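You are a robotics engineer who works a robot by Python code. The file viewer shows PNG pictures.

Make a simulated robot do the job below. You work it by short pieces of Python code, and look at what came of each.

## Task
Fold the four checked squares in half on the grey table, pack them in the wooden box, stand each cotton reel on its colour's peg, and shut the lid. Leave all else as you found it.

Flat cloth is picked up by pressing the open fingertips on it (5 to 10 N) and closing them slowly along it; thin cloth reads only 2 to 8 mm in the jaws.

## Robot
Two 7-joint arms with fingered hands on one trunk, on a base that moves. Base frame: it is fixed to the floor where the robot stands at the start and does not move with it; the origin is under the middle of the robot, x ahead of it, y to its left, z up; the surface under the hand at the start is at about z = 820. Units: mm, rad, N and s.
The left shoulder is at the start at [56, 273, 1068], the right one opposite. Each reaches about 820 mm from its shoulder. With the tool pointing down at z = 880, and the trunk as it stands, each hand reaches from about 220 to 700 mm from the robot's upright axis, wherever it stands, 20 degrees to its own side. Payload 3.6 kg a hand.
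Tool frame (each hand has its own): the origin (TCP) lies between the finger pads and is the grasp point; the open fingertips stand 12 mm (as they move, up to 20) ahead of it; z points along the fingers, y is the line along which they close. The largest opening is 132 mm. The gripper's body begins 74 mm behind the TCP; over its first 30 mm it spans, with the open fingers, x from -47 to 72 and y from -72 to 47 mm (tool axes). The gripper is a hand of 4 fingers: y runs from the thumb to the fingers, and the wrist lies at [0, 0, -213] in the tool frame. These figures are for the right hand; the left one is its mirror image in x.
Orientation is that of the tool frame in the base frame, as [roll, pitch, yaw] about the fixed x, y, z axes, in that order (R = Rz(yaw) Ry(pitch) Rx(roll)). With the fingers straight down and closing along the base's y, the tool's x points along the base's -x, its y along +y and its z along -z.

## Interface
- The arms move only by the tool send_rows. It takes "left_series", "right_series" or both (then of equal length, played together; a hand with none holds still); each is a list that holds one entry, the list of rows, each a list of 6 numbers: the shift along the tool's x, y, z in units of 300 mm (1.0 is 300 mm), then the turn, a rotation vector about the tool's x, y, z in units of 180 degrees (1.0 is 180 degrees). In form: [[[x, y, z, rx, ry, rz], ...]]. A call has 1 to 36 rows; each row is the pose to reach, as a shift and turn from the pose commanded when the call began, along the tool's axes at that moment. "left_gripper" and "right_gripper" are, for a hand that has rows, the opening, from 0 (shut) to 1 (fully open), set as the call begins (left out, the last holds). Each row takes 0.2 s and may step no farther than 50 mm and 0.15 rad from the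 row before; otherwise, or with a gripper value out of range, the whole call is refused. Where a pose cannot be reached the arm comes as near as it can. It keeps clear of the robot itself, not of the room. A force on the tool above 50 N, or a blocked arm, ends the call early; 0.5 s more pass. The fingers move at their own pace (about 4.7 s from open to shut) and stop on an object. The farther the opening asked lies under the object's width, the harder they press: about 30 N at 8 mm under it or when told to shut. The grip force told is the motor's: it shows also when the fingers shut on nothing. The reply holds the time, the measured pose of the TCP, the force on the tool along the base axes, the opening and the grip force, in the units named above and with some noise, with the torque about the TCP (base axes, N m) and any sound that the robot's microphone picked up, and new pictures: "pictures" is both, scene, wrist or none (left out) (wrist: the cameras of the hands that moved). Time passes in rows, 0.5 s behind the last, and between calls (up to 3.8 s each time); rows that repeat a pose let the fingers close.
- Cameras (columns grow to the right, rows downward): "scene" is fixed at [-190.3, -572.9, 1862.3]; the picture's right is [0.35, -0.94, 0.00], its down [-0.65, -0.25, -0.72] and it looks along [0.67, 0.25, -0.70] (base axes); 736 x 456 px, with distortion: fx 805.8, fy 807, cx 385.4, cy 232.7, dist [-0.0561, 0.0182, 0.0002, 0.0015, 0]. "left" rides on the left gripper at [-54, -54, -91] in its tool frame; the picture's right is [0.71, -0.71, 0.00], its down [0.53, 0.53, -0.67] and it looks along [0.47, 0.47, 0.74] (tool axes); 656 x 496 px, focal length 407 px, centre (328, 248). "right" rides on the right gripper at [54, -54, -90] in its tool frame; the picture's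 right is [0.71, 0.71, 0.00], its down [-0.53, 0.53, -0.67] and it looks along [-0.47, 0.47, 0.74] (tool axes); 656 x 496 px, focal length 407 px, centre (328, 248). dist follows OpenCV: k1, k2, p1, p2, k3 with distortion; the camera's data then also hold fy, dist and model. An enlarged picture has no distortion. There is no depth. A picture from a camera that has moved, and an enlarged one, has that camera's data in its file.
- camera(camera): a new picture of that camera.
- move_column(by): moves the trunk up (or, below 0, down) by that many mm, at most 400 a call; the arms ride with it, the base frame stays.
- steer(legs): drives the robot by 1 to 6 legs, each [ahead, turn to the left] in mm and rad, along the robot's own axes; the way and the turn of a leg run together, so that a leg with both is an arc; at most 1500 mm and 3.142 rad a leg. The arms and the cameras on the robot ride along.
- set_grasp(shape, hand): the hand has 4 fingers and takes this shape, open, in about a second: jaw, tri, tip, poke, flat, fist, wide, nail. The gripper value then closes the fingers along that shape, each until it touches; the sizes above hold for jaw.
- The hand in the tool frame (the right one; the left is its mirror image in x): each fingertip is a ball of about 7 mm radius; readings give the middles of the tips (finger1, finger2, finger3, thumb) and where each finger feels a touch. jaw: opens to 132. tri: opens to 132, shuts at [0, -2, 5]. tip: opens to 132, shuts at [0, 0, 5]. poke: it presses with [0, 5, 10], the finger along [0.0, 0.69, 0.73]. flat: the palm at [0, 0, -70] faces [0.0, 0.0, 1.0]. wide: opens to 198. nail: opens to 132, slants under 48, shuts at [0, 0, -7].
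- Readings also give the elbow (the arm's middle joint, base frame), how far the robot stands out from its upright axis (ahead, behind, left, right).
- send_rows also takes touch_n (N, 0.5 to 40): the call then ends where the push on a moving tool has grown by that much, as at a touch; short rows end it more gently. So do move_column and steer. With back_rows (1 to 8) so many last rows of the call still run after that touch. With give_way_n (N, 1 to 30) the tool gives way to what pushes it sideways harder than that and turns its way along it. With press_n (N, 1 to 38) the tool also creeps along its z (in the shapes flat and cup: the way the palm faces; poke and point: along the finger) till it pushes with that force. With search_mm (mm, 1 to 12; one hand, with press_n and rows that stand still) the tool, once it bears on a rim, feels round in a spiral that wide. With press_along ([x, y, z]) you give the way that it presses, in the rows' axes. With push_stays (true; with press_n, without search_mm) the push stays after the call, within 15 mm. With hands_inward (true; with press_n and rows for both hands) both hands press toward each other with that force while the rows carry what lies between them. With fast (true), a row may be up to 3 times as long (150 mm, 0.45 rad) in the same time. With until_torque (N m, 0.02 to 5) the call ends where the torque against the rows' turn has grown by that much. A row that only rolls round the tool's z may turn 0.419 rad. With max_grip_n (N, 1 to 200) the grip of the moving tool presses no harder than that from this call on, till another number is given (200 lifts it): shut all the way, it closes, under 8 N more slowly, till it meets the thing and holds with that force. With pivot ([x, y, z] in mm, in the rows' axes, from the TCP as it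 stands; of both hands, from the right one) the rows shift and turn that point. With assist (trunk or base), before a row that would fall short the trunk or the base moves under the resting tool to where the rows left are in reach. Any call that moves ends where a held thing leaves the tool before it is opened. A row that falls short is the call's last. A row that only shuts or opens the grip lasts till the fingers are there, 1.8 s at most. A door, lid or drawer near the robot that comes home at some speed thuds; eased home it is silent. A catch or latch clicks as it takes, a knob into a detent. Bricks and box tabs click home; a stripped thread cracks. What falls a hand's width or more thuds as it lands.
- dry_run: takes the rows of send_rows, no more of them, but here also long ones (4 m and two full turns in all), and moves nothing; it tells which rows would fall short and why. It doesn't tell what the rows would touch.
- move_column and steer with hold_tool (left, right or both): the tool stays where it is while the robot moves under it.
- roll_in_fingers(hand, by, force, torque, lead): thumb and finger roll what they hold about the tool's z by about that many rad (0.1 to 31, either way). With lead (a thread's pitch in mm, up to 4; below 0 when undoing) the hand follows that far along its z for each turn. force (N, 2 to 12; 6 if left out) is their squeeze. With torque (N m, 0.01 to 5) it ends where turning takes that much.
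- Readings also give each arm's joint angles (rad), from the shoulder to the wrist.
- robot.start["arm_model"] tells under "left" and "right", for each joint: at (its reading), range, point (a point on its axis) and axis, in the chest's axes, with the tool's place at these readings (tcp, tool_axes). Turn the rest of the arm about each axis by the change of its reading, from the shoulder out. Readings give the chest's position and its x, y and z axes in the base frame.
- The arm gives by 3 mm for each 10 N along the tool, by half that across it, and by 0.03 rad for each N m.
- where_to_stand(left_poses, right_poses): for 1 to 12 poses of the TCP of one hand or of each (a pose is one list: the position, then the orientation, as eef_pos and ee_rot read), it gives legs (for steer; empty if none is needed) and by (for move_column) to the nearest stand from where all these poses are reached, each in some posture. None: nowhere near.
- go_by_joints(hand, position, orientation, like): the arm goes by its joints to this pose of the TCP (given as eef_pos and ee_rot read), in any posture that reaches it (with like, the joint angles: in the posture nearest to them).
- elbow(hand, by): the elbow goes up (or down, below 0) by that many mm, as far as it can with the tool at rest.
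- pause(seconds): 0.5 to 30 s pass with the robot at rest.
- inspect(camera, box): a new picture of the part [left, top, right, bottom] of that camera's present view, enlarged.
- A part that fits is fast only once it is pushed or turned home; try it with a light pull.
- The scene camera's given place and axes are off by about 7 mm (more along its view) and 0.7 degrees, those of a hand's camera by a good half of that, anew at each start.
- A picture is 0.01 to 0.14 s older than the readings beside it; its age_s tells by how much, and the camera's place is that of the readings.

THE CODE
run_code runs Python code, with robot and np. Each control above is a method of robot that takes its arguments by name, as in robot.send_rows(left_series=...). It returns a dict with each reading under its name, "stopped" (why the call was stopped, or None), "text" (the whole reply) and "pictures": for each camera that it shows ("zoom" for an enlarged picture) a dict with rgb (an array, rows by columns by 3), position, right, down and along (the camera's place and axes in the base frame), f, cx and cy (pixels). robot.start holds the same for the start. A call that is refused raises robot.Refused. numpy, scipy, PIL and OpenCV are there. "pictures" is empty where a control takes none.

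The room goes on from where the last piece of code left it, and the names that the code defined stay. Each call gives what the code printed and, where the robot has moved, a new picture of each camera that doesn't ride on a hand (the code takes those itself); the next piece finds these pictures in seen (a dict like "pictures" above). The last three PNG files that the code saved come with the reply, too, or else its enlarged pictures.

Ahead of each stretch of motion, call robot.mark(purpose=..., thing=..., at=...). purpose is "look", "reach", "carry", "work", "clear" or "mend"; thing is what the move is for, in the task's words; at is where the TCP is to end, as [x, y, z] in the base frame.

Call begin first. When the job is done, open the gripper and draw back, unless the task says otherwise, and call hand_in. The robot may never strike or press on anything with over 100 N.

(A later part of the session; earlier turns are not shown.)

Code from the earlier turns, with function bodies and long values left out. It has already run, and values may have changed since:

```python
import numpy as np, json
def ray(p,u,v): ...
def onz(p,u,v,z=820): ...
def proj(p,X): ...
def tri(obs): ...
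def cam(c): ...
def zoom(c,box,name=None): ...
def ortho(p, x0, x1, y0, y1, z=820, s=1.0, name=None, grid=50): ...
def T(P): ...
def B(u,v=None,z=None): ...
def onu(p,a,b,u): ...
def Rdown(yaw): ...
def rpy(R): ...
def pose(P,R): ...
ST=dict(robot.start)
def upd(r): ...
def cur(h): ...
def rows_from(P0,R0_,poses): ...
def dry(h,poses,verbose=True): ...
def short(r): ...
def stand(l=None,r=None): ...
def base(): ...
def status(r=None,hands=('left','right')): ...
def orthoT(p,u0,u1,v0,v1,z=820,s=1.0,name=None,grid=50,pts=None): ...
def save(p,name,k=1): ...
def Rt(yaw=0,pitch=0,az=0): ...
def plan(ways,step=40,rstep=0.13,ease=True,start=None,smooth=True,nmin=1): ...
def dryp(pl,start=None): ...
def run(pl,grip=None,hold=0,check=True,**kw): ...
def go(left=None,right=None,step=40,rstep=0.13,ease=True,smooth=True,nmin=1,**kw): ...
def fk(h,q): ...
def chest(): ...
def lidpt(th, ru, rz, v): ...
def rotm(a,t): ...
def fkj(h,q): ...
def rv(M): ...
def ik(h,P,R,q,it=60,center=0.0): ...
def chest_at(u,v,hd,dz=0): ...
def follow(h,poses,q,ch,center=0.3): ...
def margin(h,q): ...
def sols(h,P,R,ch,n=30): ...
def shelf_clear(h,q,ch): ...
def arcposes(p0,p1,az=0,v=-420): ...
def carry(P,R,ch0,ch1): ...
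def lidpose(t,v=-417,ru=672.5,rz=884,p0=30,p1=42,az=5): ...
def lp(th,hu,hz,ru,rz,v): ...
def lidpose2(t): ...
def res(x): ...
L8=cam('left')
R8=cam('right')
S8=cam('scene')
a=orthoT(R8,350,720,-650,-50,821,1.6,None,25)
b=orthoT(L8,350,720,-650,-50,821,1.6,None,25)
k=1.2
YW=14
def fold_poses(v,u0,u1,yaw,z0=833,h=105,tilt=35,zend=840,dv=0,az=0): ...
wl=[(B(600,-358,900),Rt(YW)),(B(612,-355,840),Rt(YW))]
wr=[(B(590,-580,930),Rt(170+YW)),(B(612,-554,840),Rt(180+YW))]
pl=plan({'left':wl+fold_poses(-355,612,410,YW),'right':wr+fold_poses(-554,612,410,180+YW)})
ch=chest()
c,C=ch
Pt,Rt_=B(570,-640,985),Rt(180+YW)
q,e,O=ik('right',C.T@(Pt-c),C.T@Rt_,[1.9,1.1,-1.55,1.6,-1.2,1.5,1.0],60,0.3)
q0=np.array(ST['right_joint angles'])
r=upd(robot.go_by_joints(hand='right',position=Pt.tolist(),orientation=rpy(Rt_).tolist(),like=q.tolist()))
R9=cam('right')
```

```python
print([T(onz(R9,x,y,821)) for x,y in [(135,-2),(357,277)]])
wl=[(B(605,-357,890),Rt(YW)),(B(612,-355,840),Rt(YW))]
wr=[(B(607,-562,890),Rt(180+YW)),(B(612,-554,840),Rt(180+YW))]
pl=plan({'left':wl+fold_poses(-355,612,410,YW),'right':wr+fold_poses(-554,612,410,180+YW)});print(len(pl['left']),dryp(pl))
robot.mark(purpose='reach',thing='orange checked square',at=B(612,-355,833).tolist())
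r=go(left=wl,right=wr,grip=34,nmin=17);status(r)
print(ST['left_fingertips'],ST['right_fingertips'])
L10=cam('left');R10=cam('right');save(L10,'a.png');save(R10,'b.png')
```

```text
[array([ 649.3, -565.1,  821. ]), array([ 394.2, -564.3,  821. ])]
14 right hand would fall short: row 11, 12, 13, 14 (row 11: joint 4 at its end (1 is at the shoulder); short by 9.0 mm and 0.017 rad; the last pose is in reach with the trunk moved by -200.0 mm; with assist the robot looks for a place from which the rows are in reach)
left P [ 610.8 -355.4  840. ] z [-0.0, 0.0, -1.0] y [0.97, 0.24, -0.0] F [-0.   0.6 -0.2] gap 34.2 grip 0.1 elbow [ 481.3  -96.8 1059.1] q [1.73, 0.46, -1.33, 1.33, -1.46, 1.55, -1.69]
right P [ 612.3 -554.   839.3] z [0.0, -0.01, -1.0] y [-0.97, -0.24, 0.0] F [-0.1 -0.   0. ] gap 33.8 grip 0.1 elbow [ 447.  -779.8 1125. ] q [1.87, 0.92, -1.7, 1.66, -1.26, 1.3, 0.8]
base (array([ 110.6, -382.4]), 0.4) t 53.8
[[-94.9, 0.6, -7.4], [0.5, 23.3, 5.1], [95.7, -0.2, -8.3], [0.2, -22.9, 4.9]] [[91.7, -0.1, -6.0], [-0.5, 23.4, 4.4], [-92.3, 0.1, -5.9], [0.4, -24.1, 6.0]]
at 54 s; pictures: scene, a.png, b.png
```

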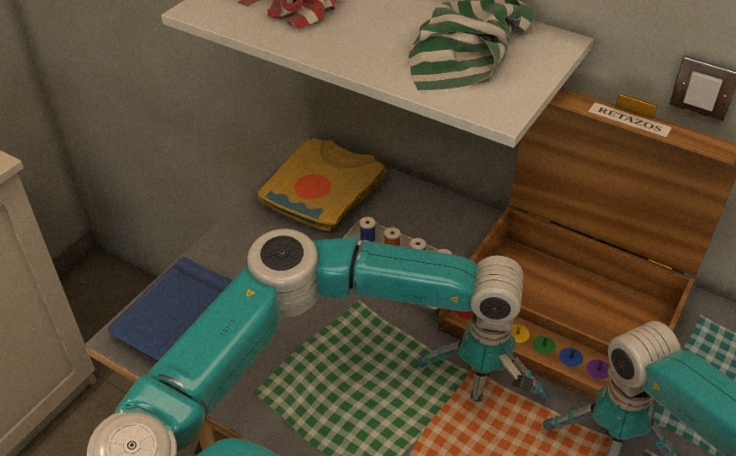

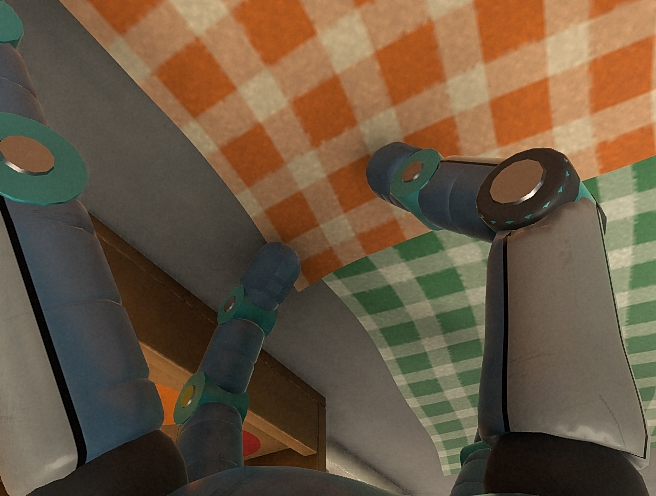

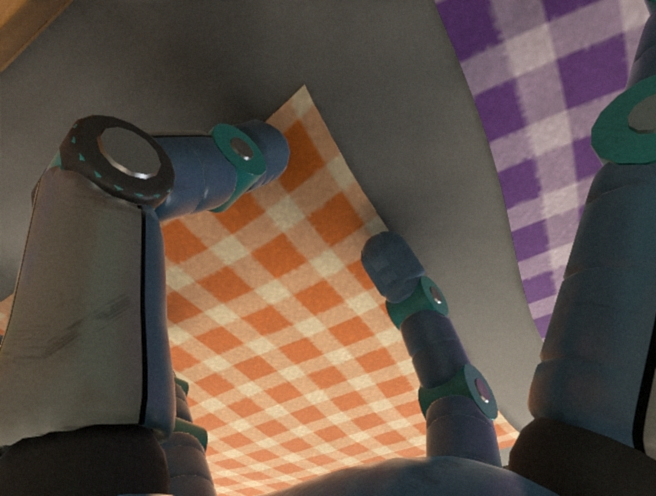

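```python
def tips(h):
    P,R=cur(h);return [T(P+R@np.array(t)) for t in ST[h+'_fingertips']]
print(tips('left'),tips('right'))
print('L corner',T(onz(L10,297,291,821)),'R corner',T(onz(R10,305,85,821)),T(onz(R10,386,226,821)))
X,e=tri([(L10,297,291),(L8,300,208.3)]);print(T(X),e)
X,e=tri([(R10,305,85),(R8,260,277.5)]);print(T(X),e)
a=orthoT(L10,540,680,-420,-280,821,3.5,None,20,tips('left'));b=orthoT(R10,540,680,-620,-480,821,3.5,None,20,tips('right'))
save(np.hstack([a,b]),'a.png')
```

```text
[array([ 634. , -447.4,  847.1]), array([ 633.3, -349.3,  834.8]), array([ 587.8, -262.5,  848.6]), array([ 588.5, -360.6,  835.2])] [array([ 634.4, -642.9,  845.9]), array([ 589.4, -559.1,  834.9]), array([ 590. , -464.4,  844.6]), array([ 635.8, -548.6,  833.3])]
L corner [ 644.8 -324.1  821. ] R corner [ 647.2 -567.7  821. ] [ 592.5 -565.2  821. ]
[ 643.6 -325.9  823.1] [0.2, 0.2]
[ 646.2 -567.8  816. ] [1.3, 1.3]
at 54 s; pictures: a.png
```

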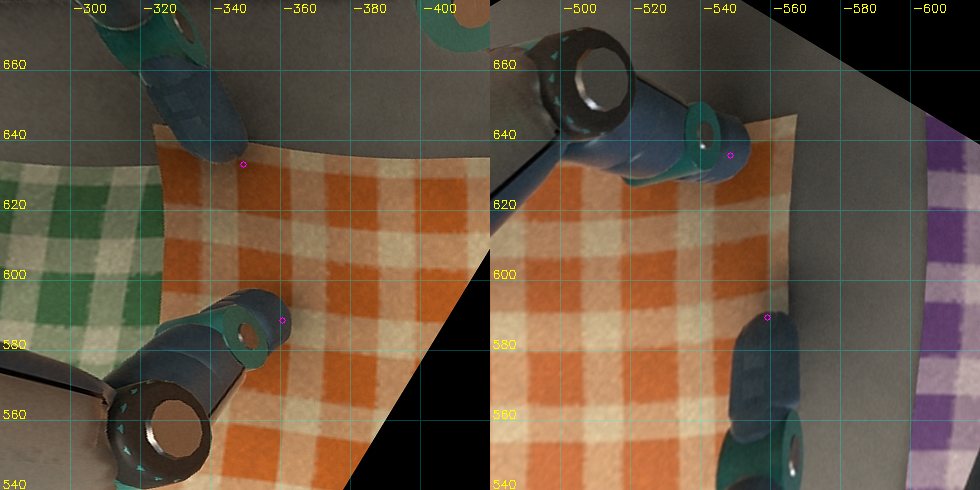

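```python
robot.mark(purpose='reach',thing='orange checked square',at=B(612,-355,832).tolist())
r=go(left=[(B(612,-355,837),Rt(YW))],right=[(B(613,-547,836),Rt(180+YW))],hold=5,press_n=6);status(r)
def still(n,hands=('left','right'),grip=None,**kw):
    a={h+'_series':[[[0,0,0,0,0,0]]*n] for h in hands}
    if grip is not None:
        for h in hands: a[h+'_gripper']=float(np.clip((grip[h] if isinstance(grip,dict) else grip)/132,0,1))
    return upd(robot.send_rows(**a,**kw))
if min(ST['left_force'][2],ST['right_force'][2])>3:
    r=still(8,grip=0,press_n=6,max_grip_n=15);status(r)
print(ST['left_fingertips'],ST['right_fingertips'])
L11=cam('left');R11=cam('right');save(L11,'a.png');save(R11,'b.png')
```

```text
left P [ 611.9 -355.1  831.2] z [0.01, -0.0, -1.0] y [0.97, 0.25, 0.01] F [-1.1  1.4  7.7] gap 33.4 grip 0.1 elbow [ 482.2  -95.6 1054. ] q [1.72, 0.46, -1.34, 1.34, -1.48, 1.52, -1.68]
right P [ 612.9 -547.5  832.6] z [0.0, 0.0, -1.0] y [-0.97, -0.24, -0.0] F [-0.7 -1.1  5.5] gap 35.7 grip 0.0 elbow [ 450.4 -776.2 1120.1] q [1.86, 0.9, -1.69, 1.64, -1.27, 1.28, 0.8]
base (array([ 110.6, -382.4]), 0.5) t 55.6
left P [ 611.8 -355.   830.7] z [0.01, -0.0, -1.0] y [0.97, 0.25, 0.01] F [-1.3  0.9  5.7] gap 3.8 grip 14.6 elbow [ 482.2  -95.6 1054. ] q [1.72, 0.46, -1.34, 1.34, -1.48, 1.53, -1.68]
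right P [ 613.  -547.4  830.1] z [0.0, 0.0, -1.0] y [-0.97, -0.24, -0.0] F [ 0.3 -0.1  6.5] gap 9.9 grip 15.2 elbow [ 450.7 -776.5 1119. ] q [1.85, 0.9, -1.7, 1.65, -1.27, 1.27, 0.81]
base (array([ 110.6, -382.4]), 0.5) t 60.0
[[-75.5, 0.4, 3.2], [-0.2, 1.0, 5.1], [75.5, -0.6, 3.5], [-0.1, -12.1, 3.7]] [[84.9, -0.3, -0.7], [-0.2, 15.5, 3.2], [-84.8, 0.0, -0.5], [-0.1, 3.3, 1.0]]
at 60 s; pictures: scene, a.png, b.png
```

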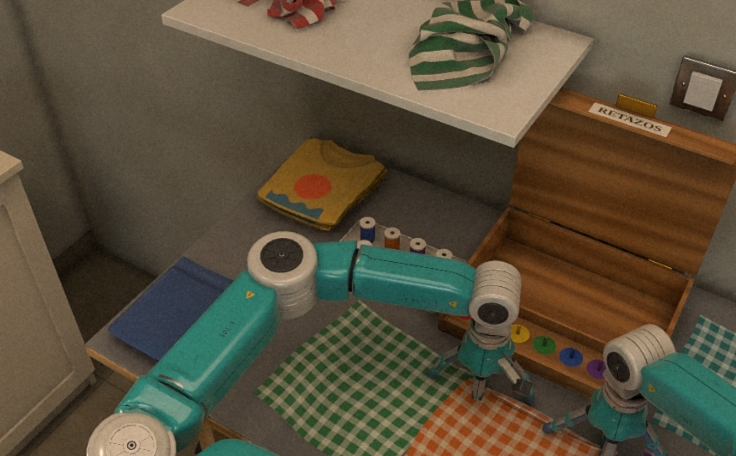

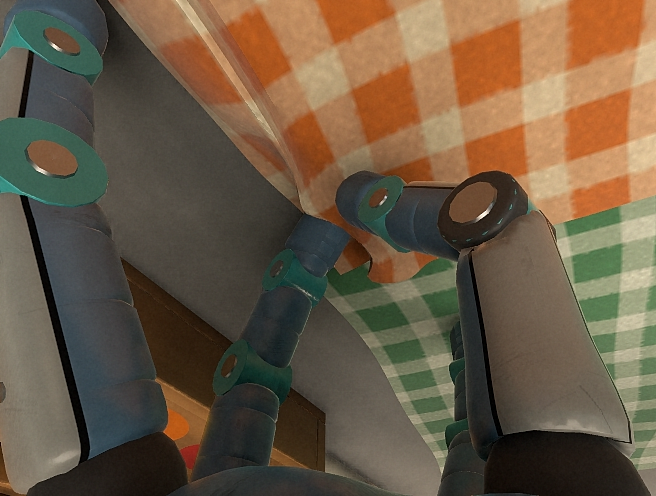

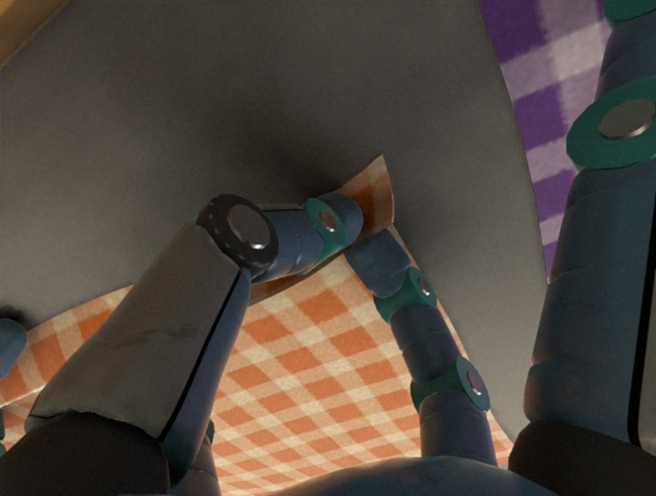

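```python
zoom('left',[250,140,450,300],'a.png');zoom('right',[260,130,460,290],'b.png')
robot.mark(purpose='work',thing='orange checked square',at=B(410,-355,840).tolist())
r=go(left=[(B(610,-355,845),Rt(YW)),(B(600,-355,872),Rt(YW,2))],right=[(B(611,-547,845),Rt(180+YW)),(B(601,-547,872),Rt(180+YW,2))],step=12);status(r)
print(ST['left_fingertips'],ST['right_fingertips'])
L12=cam('left');R12=cam('right');save(np.hstack([L12['rgb'],R12['rgb']]),'c.png')
```

```text
left P [ 600.5 -355.   869.5] z [0.03, -0.0, -1.0] y [0.97, 0.24, 0.03] F [0.1 0.8 0.3] gap 3.8 grip 15.0 elbow [ 478.7  -87.9 1076.9] q [1.78, 0.51, -1.31, 1.42, -1.45, 1.57, -1.63]
right P [ 600.9 -547.   869.1] z [0.03, -0.01, -1.0] y [-0.97, -0.25, -0.03] F [-0.1 -0.1 -0.2] gap 9.5 grip 15.3 elbow [ 438.8 -783.7 1141. ] q [1.92, 0.95, -1.66, 1.72, -1.25, 1.33, 0.85]
base (array([ 110.6, -382.4]), 0.5) t 61.4
[[-75.5, 0.4, 3.2], [-0.2, 1.0, 5.1], [75.5, -0.6, 3.5], [-0.1, -12.1, 3.7]] [[84.9, -0.3, -0.7], [-0.2, 15.5, 3.2], [-84.8, 0.0, -0.5], [-0.1, 3.3, 1.0]]
at 62 s; pictures: scene, a.png, b.png, c.png
```

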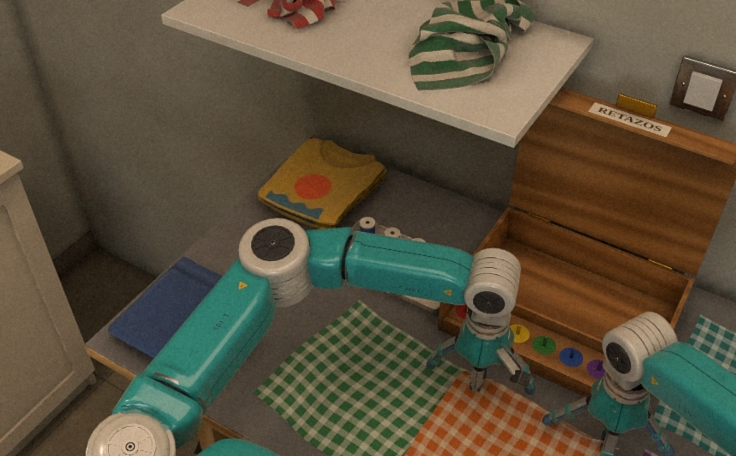

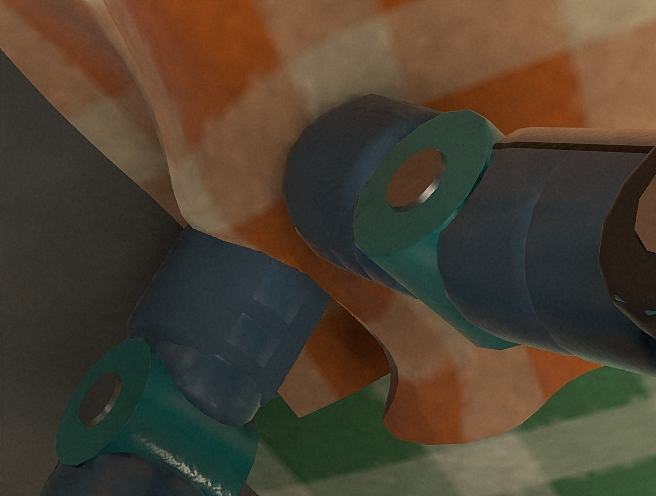

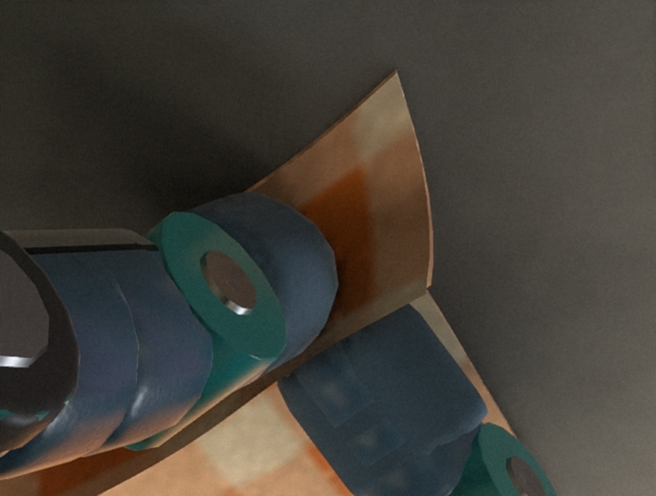

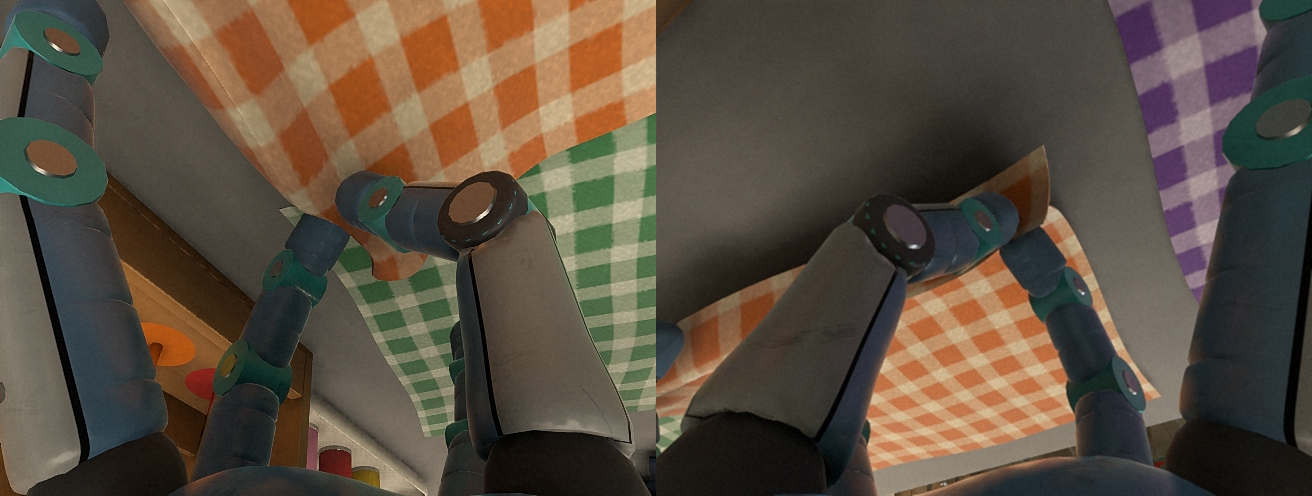

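```python
def arcw(v,yaw,pts): return [(B(u,v,z),Rt(yaw,t,YW)) for u,z,t in pts]
pts=[(570,893,6),(525,900,12),(480,888,18),(450,865,23),(434,846,25)]
wl=arcw(-354,YW,pts);wr=arcw(-547,180+YW,[(u+2,z,t) for u,z,t in pts])
r=go(left=wl,right=wr,step=16);status(r)
L13=cam('left');R13=cam('right');save(np.hstack([L13['rgb'],R13['rgb']]),'c.png')
zoom('scene',[330,330,630,456],'a.png');
```

```text
Traceback (most recent call last):
  File "code33", line 5, in <module>
    r=go(left=wl,right=wr,step=16);status(r)
  File "code10", line 49, in go
    return run(plan(ways,step,rstep,ease,None,smooth,nmin),**kw)
  File "code10", line 34, in run
    if 'fall short' in t: raise RuntimeError('dry run: '+t)
                          ^^^^^^^^^^^^^^^^^^^^^^^^^^^^^^^^^
RuntimeError: dry run: right hand would fall short: row 11, 12, 13, 14 (row 11: joint 4 at its end (1 is at the shoulder); short by 7.0 mm and 0.017 rad; the last pose is in reach with the trunk moved by -100.0 mm; with assist the robot looks for a place from which the rows are in reach)
at 65 s; pictures: scene
```

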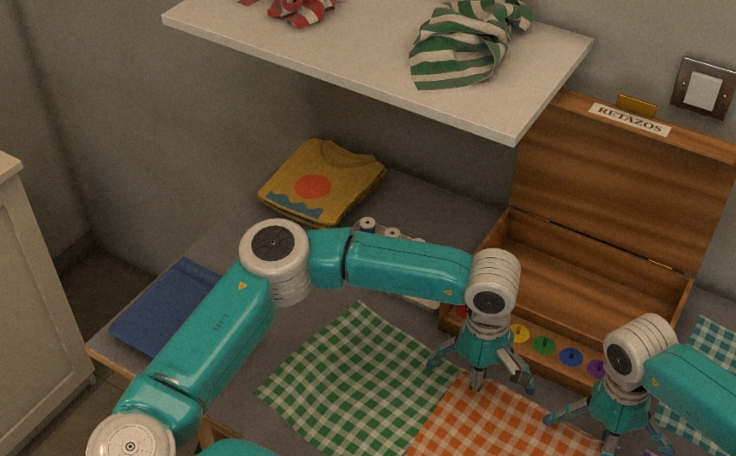

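```python
pts=[(570,893,4),(525,900,8),(480,888,12),(450,865,15),(434,846,16)]
wl=arcw(-354,YW,pts);wr=arcw(-547,180+YW,[(u+2,z,t) for u,z,t in pts])
r=go(left=wl,right=wr,step=16);status(r)
L13=cam('left');R13=cam('right');save(np.hstack([L13['rgb'],R13['rgb']]),'c.png')
zoom('scene',[330,330,630,456],'a.png');
```

```text
Traceback (most recent call last):
  File "code34", line 4, in <module>
    r=go(left=wl,right=wr,step=16);status(r)
  File "code10", line 49, in go
    return run(plan(ways,step,rstep,ease,None,smooth,nmin),**kw)
  File "code10", line 34, in run
    if 'fall short' in t: raise RuntimeError('dry run: '+t)
                          ^^^^^^^^^^^^^^^^^^^^^^^^^^^^^^^^^
RuntimeError: dry run: right hand would fall short: row 13, 14 (row 13: joint 4 at its end (1 is at the shoulder); short by 13.0 mm and 0.017 rad; the last pose is in reach with the trunk moved by -50.0 mm; with assist the robot looks for a place from which the rows are in reach)
at 65 s; pictures: scene
```

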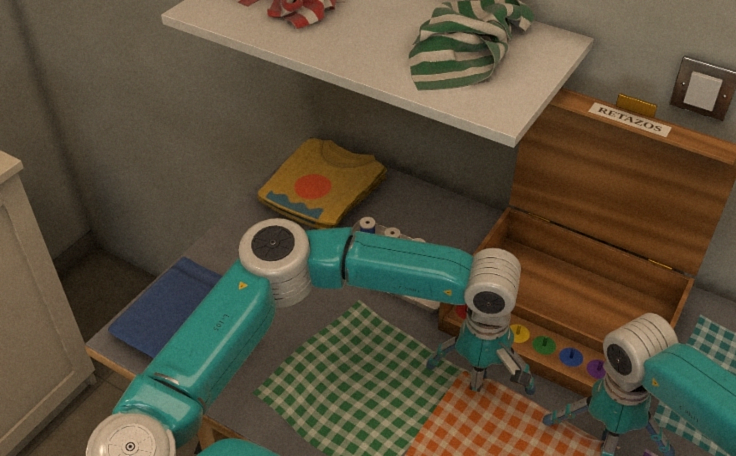

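```python
for t in (12,8,4,0):
  for ue in (434,410,390):
    pts=[(570,893,t*.3),(525,900,t*.6),(480,888,t*.8),(450,865,t),(ue,846,t)]
    wl=arcw(-354,YW,pts);wr=arcw(-547,180+YW,[(u+2,z,t_) for u,z,t_ in pts])
    print(t,ue,dryp(plan({'left':wl,'right':wr},step=16))[:130])
```

```text
12 434 every row is in reach
12 410 right hand would fall short: row 13, 14, 15 (row 13: joint 4 at its end (1 is at the shoulder); short by 5.0 mm and 0.0 rad; the l
12 390 right hand would fall short: row 13, 14, 15, 16 (row 13: joint 4 at its end (1 is at the shoulder); short by 6.0 mm and 0.0 rad; t
8 434 every row is in reach
8 410 every row is in reach
8 390 right hand would fall short: row 14, 15, 16 (row 14: joint 4 at its end (1 is at the shoulder); short by 7.0 mm and 0.0 rad; the l
4 434 every row is in reach
4 410 every row is in reach
4 390 right hand would fall short: row 15, 16 (row 15: joint 4 at its end (1 is at the shoulder); short by 7.0 mm and 0.0 rad; the last 
0 434 every row is in reach
0 410 every row is in reach
0 390 every row is in reach
at 65 s; pictures: scene
```

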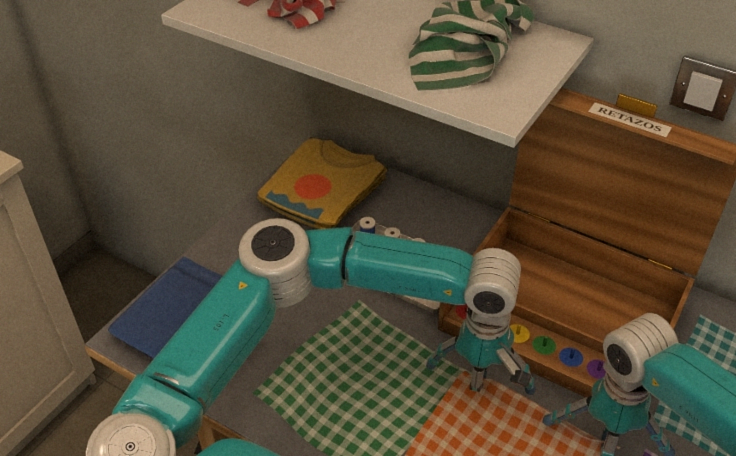

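```python
pts=[(570,893,3),(525,900,5),(480,888,7),(452,866,8),(438,848,8)]
wl=arcw(-354,YW,pts);wr=arcw(-547,180+YW,[(u+2,z,t) for u,z,t in pts])
r=go(left=wl,right=wr,step=16);status(r)
L13=cam('left');R13=cam('right');save(np.hstack([L13['rgb'],R13['rgb']]),'c.png')
zoom('scene',[330,330,630,456],'a.png');
```

```text
left P [ 438.3 -353.9  847.1] z [0.13, 0.04, -0.99] y [0.96, 0.24, 0.13] F [0.1 0.7 0.1] gap 3.8 grip 15.2 elbow [ 476.6  -81.3 1086.9] q [1.8, 0.54, -1.33, 2.09, -1.54, 1.54, -0.98]
right P [ 440.3 -546.3  847.4] z [0.13, 0.04, -0.99] y [-0.96, -0.24, -0.14] F [ 0.  -0.2  0.2] gap 9.1 grip 15.0 elbow [ 404.7 -826.6 1160.1] q [1.98, 1.13, -1.67, 2.45, -1.51, 1.17, 1.47]
base (array([ 110.6, -382.4]), 0.5) t 68.3
at 69 s; pictures: scene, c.png, a.png
```

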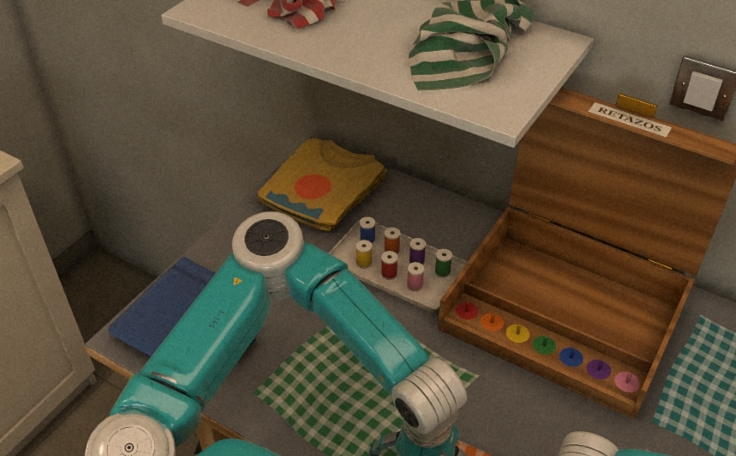

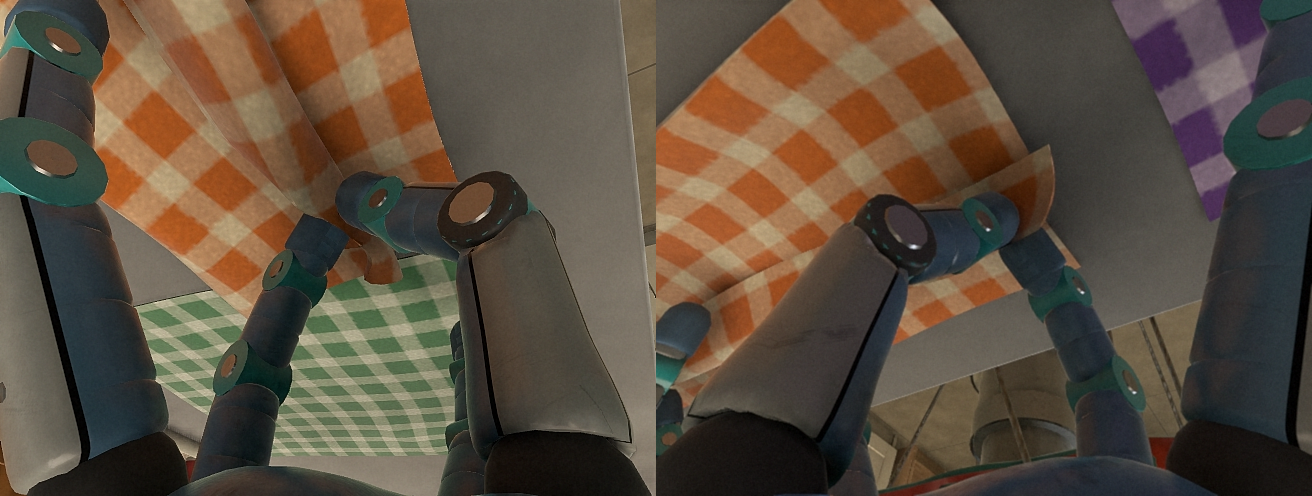

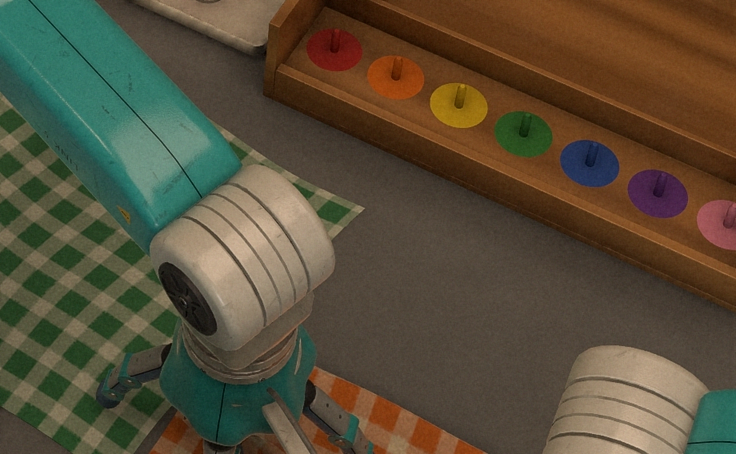

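```python
a=orthoT(L13,360,560,-450,-280,824,3,None,20,tips('left'));b=orthoT(R13,360,560,-620,-450,824,3,None,20,tips('right'))
save(np.hstack([a,b]),'a.png')
print(tips('left'),tips('right'))
```

```text
[array([ 457.4, -426.9,  843.7]), array([ 440. , -353.7,  842.2]), array([ 419.9, -280.7,  843.9]), array([ 427.2, -356.8,  841.8])] [array([ 460.8, -628.7,  847.5]), array([ 425.9, -549.8,  843.1]), array([ 419.8, -464. ,  848.5]), array([ 437.2, -546.9,  846. ])]
at 69 s; pictures: a.png
```

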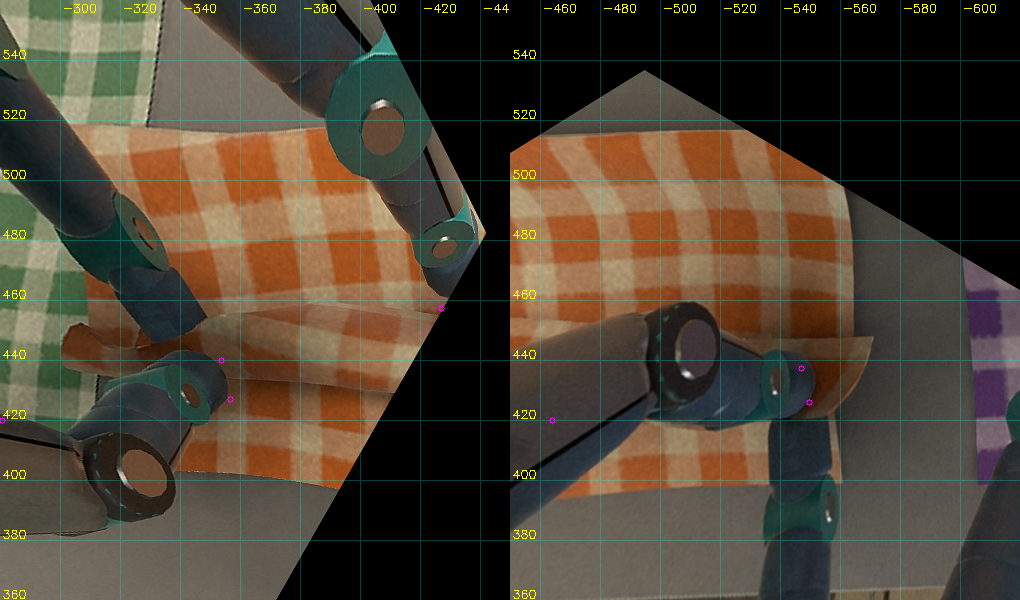

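```python
robot.mark(purpose='clear',thing='orange checked square',at=B(415,-354,848).tolist())
r=go(left=[(B(413,-354,847),Rt(YW,5,YW))],right=[(B(415,-547,847),Rt(180+YW,5,YW))],grip=34,nmin=6,ease=False);status(r)
print(ST['left_fingertips'],ST['right_fingertips'])
L14=cam('left');R14=cam('right');save(np.hstack([L14['rgb'],R14['rgb']]),'c.png')
a=orthoT(L14,360,560,-450,-280,824,3,None,20,tips('left'));b=orthoT(R14,360,560,-620,-450,824,3,None,20,tips('right'))
save(np.hstack([a,b]),'a.png')
```

```text
left P [ 412.6 -354.5  846.8] z [0.09, 0.02, -1.0] y [0.97, 0.24, 0.09] F [-0.1  0.2 -0.2] gap 33.8 grip 0.0 elbow [ 478.   -83.1 1083.9] q [1.8, 0.53, -1.31, 2.14, -1.5, 1.53, -0.92]
right P [ 415.5 -547.2  847.3] z [0.09, 0.02, -1.0] y [-0.97, -0.24, -0.09] F [ 0.  -0.2  0.1] gap 35.0 grip 0.1 elbow [ 405.8 -820.3 1166.2] q [2.01, 1.11, -1.67, 2.5, -1.45, 1.18, 1.51]
base (array([ 110.6, -382.4]), 0.5) t 70.5
[[-96.8, -0.4, -9.6], [0.2, 24.3, 5.9], [96.4, -0.2, -9.7], [0.1, -24.0, 4.4]] [[95.9, 0.0, -8.9], [0.2, 24.1, 4.2], [-95.8, 0.1, -9.4], [0.2, -24.4, 5.9]]
at 71 s; pictures: scene, c.png, a.png
```

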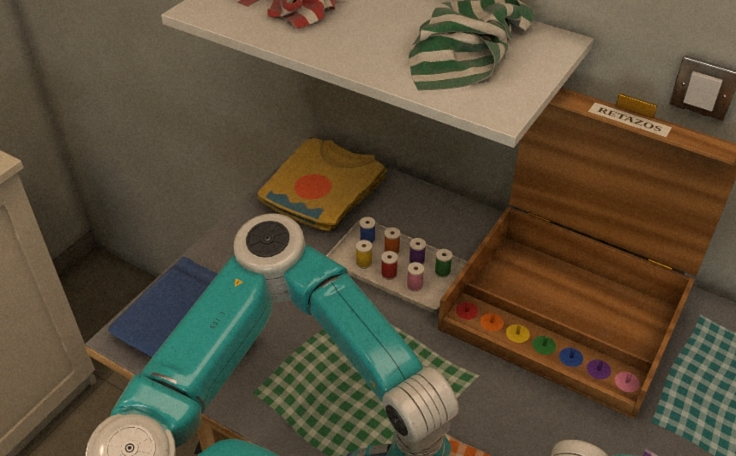

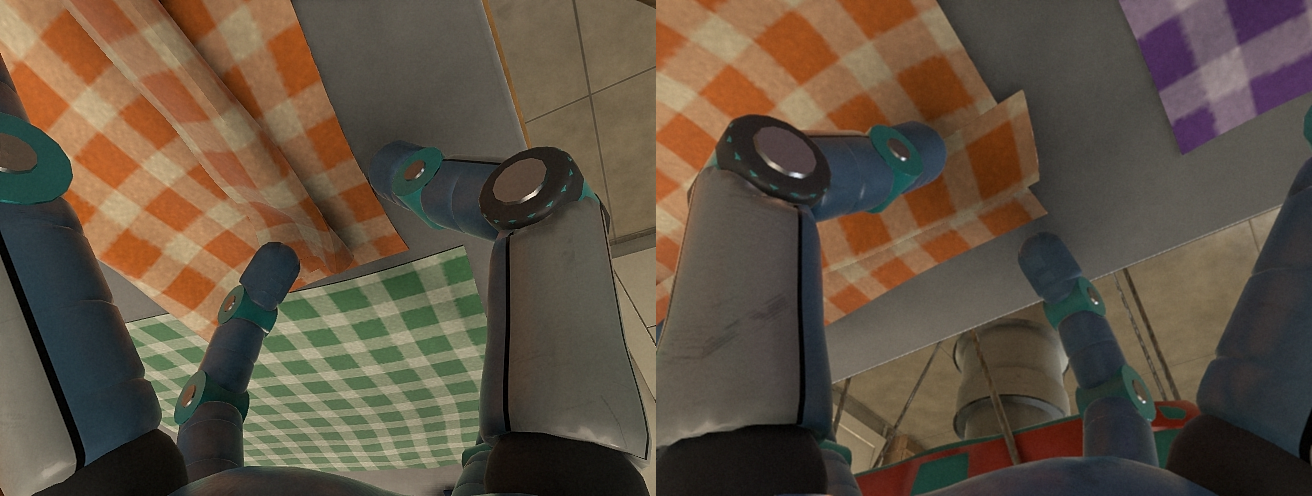

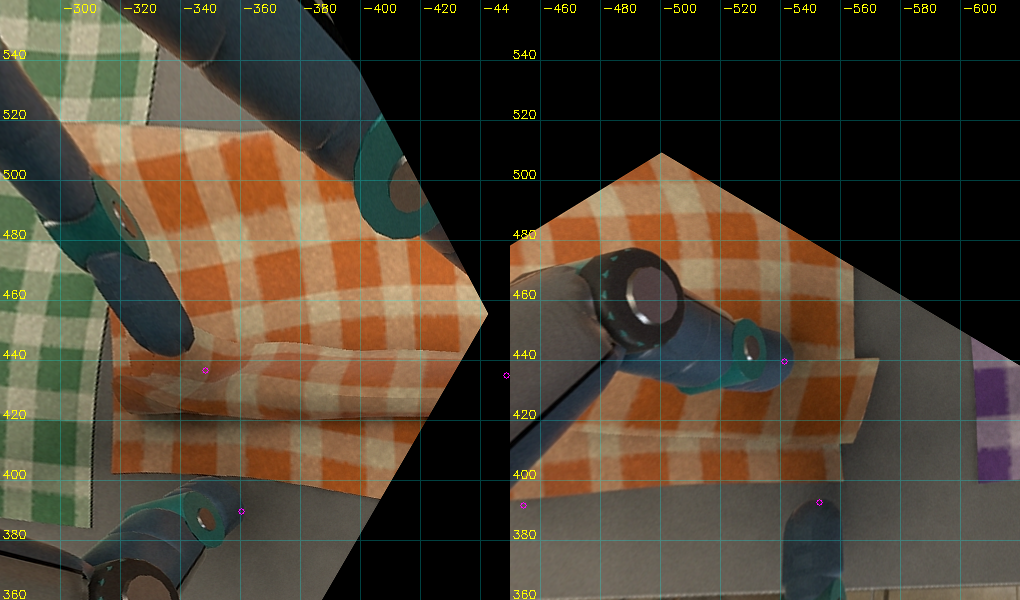

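```python
def tcp_for(tip,R,local): return tip-R@np.array(local,float)
RL=Rt(YW,-6,YW);RR=Rt(180+YW,-6,YW)
tl=[0,24,5];tr=[0,-24,5]
def pl_(u,z): return (tcp_for(B(u,-354,z),RL,tl),RL)
def pr_(u,z): return (tcp_for(B(u,-541,z),RR,tr),RR)
print(dryp(plan({'left':[pl_(437,832),pl_(393,830)],'right':[pr_(434,833),pr_(390,830)]},step=8)))
robot.mark(purpose='mend',thing='orange checked square',at=pl_(397,830)[0].tolist())
r=go(left=[pl_(437,833)],right=[pr_(434,833)],step=8,rstep=0.08);status(r);print(tips('left'),tips('right'))
r=still(6,press_n=2);status(r);print(tips('left'),tips('right'))
L15=cam('left');R15=cam('right');save(np.hstack([L15['rgb'],R15['rgb']]),'c.png')
```

```text
every row is in reach
left P [ 414.8 -359.1  840.3] z [-0.1, -0.02, -0.99] y [0.96, 0.24, -0.1] F [-0.1  0.9  0.2] gap 33.8 grip 0.0 elbow [ 478.9  -67.7 1064.2] q [1.72, 0.56, -1.29, 2.04, -1.38, 1.48, -1.08]
right P [ 411.2 -546.   840.1] z [-0.1, -0.02, -0.99] y [-0.96, -0.24, 0.1] F [0.2 0.  0.2] gap 35.0 grip 0.2 elbow [ 417.7 -812.9 1153. ] q [1.96, 1.07, -1.67, 2.37, -1.25, 1.22, 1.34]
base (array([ 110.6, -382.4]), 0.5) t 71.7
[array([ 438.9, -452.9,  849.7]), array([ 437.6, -353.2,  831.9]), array([ 392.3, -265.4,  850.2]), array([ 391.2, -364.9,  838.4])] [array([ 435.5, -638.8,  848.8]), array([ 387.6, -552.2,  838.4]), array([ 388.7, -452.9,  849.7]), array([ 434.2, -540.4,  831.7])]
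left P [ 414.2 -359.2  838. ] z [-0.1, -0.02, -0.99] y [0.97, 0.24, -0.1] F [0.1 0.1 0.4] gap 33.8 grip 0.0 elbow [ 479.3  -68.6 1062.9] q [1.72, 0.56, -1.29, 2.04, -1.38, 1.47, -1.08]
right P [ 410.4 -546.5  836.5] z [-0.1, -0.02, -0.99] y [-0.96, -0.24, 0.1] F [0.4 0.1 1.3] gap 35.0 grip 0.1 elbow [ 418.6 -812.8 1151. ] q [1.96, 1.06, -1.67, 2.37, -1.27, 1.21, 1.35]
base (array([ 110.6, -382.4]), 0.5) t 73.2
[array([ 438.2, -453. ,  847.4]), array([ 437. , -353.3,  829.6]), array([ 391.6, -265.5,  847.9]), array([ 390.5, -365. ,  836.1])] [array([ 434.7, -639.3,  845.2]), array([ 386.8, -552.6,  834.8]), array([ 387.9, -453.4,  846.1]), array([ 433.4, -540.9,  828.2])]
at 73 s; pictures: scene, c.png
```

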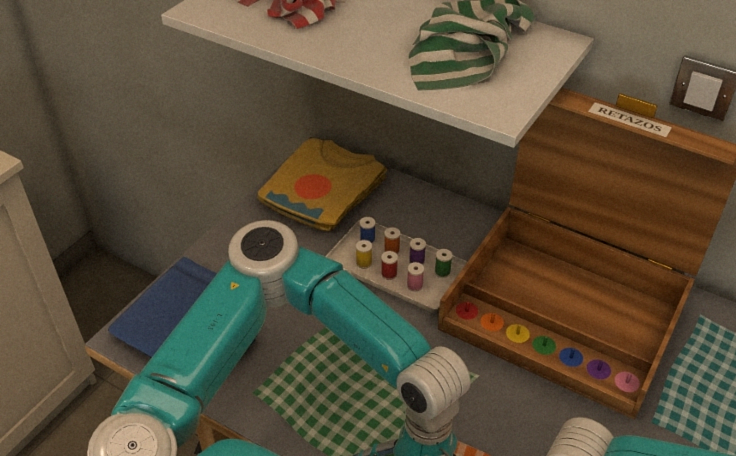

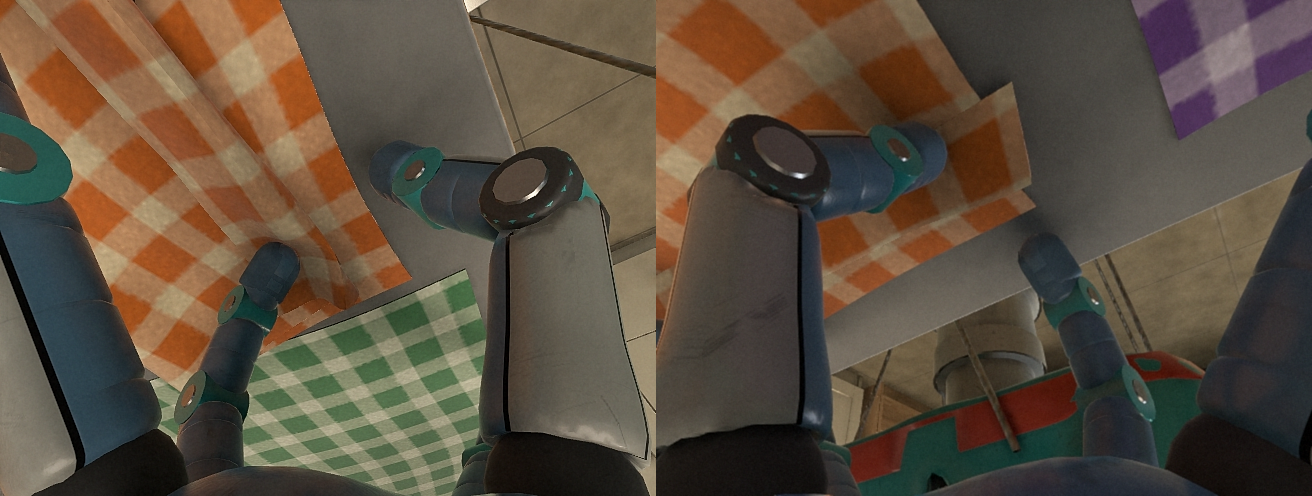

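```python
PL,RL_=cur('left');PR,RR_=cur('right')
r=go(left=[(PL+B(-18,0,-1.5),RL)],right=[(PR+B(-18,0,0),RR)],step=5,press_n=1.5,ease=False);status(r);print(tips('left'),tips('right'))
L15=cam('left');R15=cam('right');save(np.hstack([L15['rgb'],R15['rgb']]),'c.png')
a=orthoT(L15,340,540,-450,-280,822,3,None,20,tips('left'));b=orthoT(R15,340,540,-620,-450,822,3,None,20,tips('right'))
save(np.hstack([a,b]),'a.png')
```

```text
left P [ 396.6 -359.1  835.1] z [-0.1, -0.02, -1.0] y [0.97, 0.24, -0.1] F [ 1.3 -0.1  3.3] gap 34.6 grip 0.1 elbow [ 479.7  -71.6 1063.1] q [1.72, 0.55, -1.29, 2.09, -1.4, 1.46, -1.01]
right P [ 392.6 -546.1  836.7] z [-0.11, -0.03, -0.99] y [-0.96, -0.24, 0.11] F [ 0.3 -0.2  0.5] gap 35.0 grip 0.0 elbow [ 418.2 -810.7 1153.1] q [1.96, 1.06, -1.67, 2.42, -1.27, 1.2, 1.4]
base (array([ 110.6, -382.4]), 0.5) t 74.5
[array([ 420.6, -452.9,  844.7]), array([ 419.8, -353.7,  828.3]), array([ 374. , -265.4,  844.8]), array([ 373. , -364.9,  833.1])] [array([ 417. , -638.9,  845.5]), array([ 369. , -552.2,  835.2]), array([ 370.2, -453. ,  846.1]), array([ 415.6, -540.5,  828.2])]
at 75 s; pictures: scene, c.png, a.png
```

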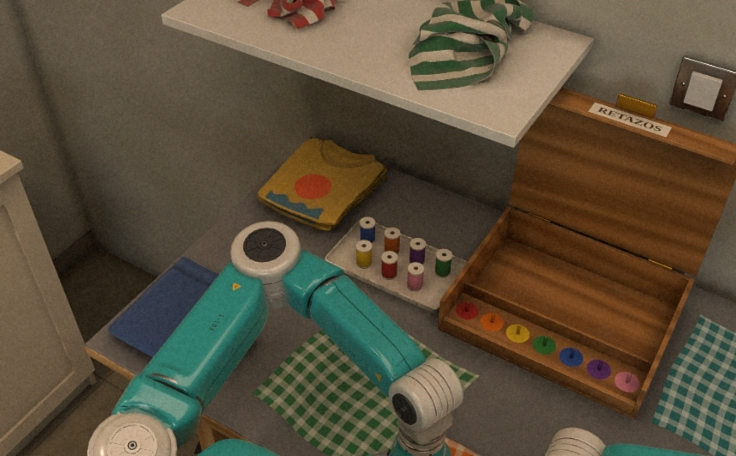

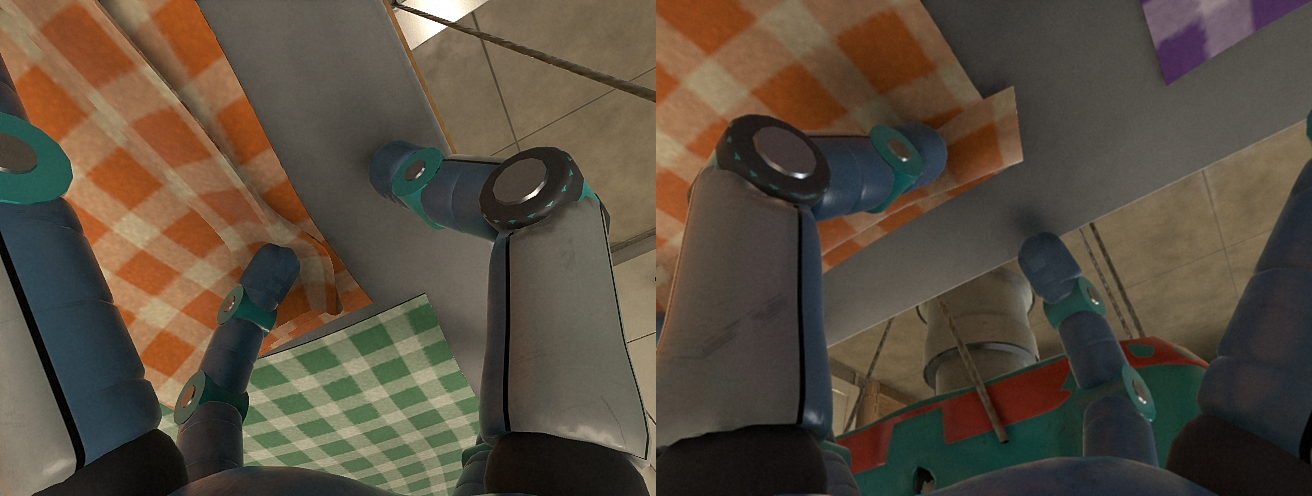

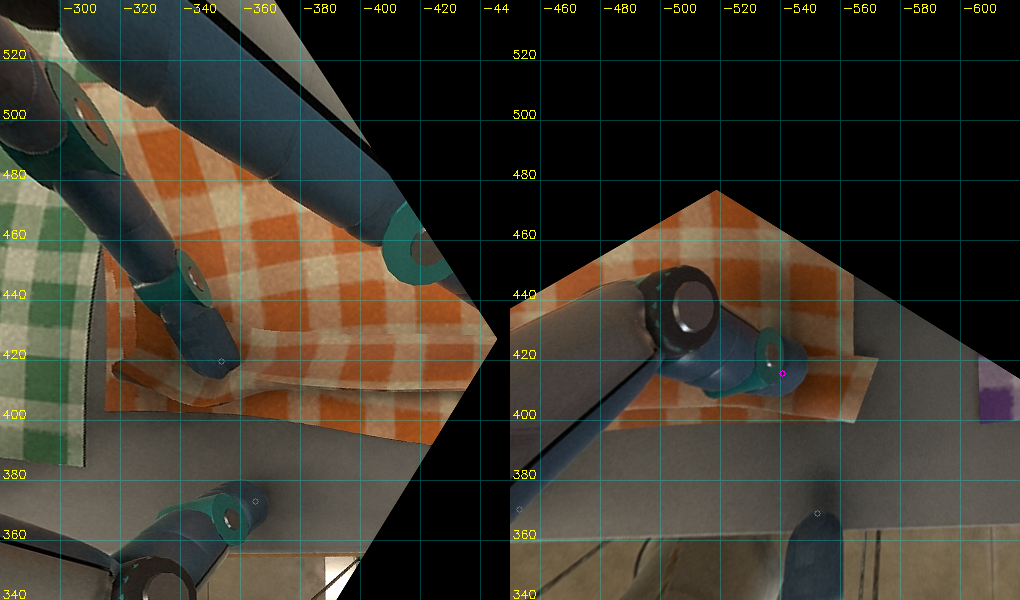

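```python
PL,RL_=cur('left');PR,RR_=cur('right')
r=go(left=[(PL+B(-22,0,0),RL)],right=[(PR+B(-20,0,-0.7),RR)],step=5,press_n=1.5,ease=False);status(r);print(tips('left'),tips('right'))
L15=cam('left');R15=cam('right');save(np.hstack([L15['rgb'],R15['rgb']]),'c.png')
a=orthoT(L15,340,540,-450,-280,822,3,None,20,tips('left'));b=orthoT(R15,340,540,-620,-450,822,3,None,20,tips('right'))
save(np.hstack([a,b]),'a.png')
```

```text
left P [ 374.5 -359.7  835.1] z [-0.11, -0.03, -0.99] y [0.96, 0.24, -0.11] F [0.5 0.2 0.6] gap 35.0 grip 0.0 elbow [ 479.9  -76.5 1061.8] q [1.72, 0.53, -1.29, 2.15, -1.39, 1.45, -0.94]
right P [ 373.1 -546.1  836.8] z [-0.1, -0.02, -1.0] y [-0.96, -0.24, 0.1] F [ 0.5 -0.   1.1] gap 32.3 grip 0.1 elbow [ 418.  -809.9 1156. ] q [1.97, 1.06, -1.66, 2.5, -1.29, 1.18, 1.48]
base (array([ 110.6, -382.4]), 0.5) t 76.2
[array([ 398.6, -453.4,  844.9]), array([ 397.6, -354.4,  828.1]), array([ 352. , -266. ,  844.6]), array([ 350.9, -365.5,  833.4])] [array([ 397.4, -638.9,  845.6]), array([ 349.5, -552.3,  835. ]), array([ 350.6, -453. ,  846.3]), array([ 394.5, -541.1,  828.7])]
at 76 s; pictures: scene, c.png, a.png
```

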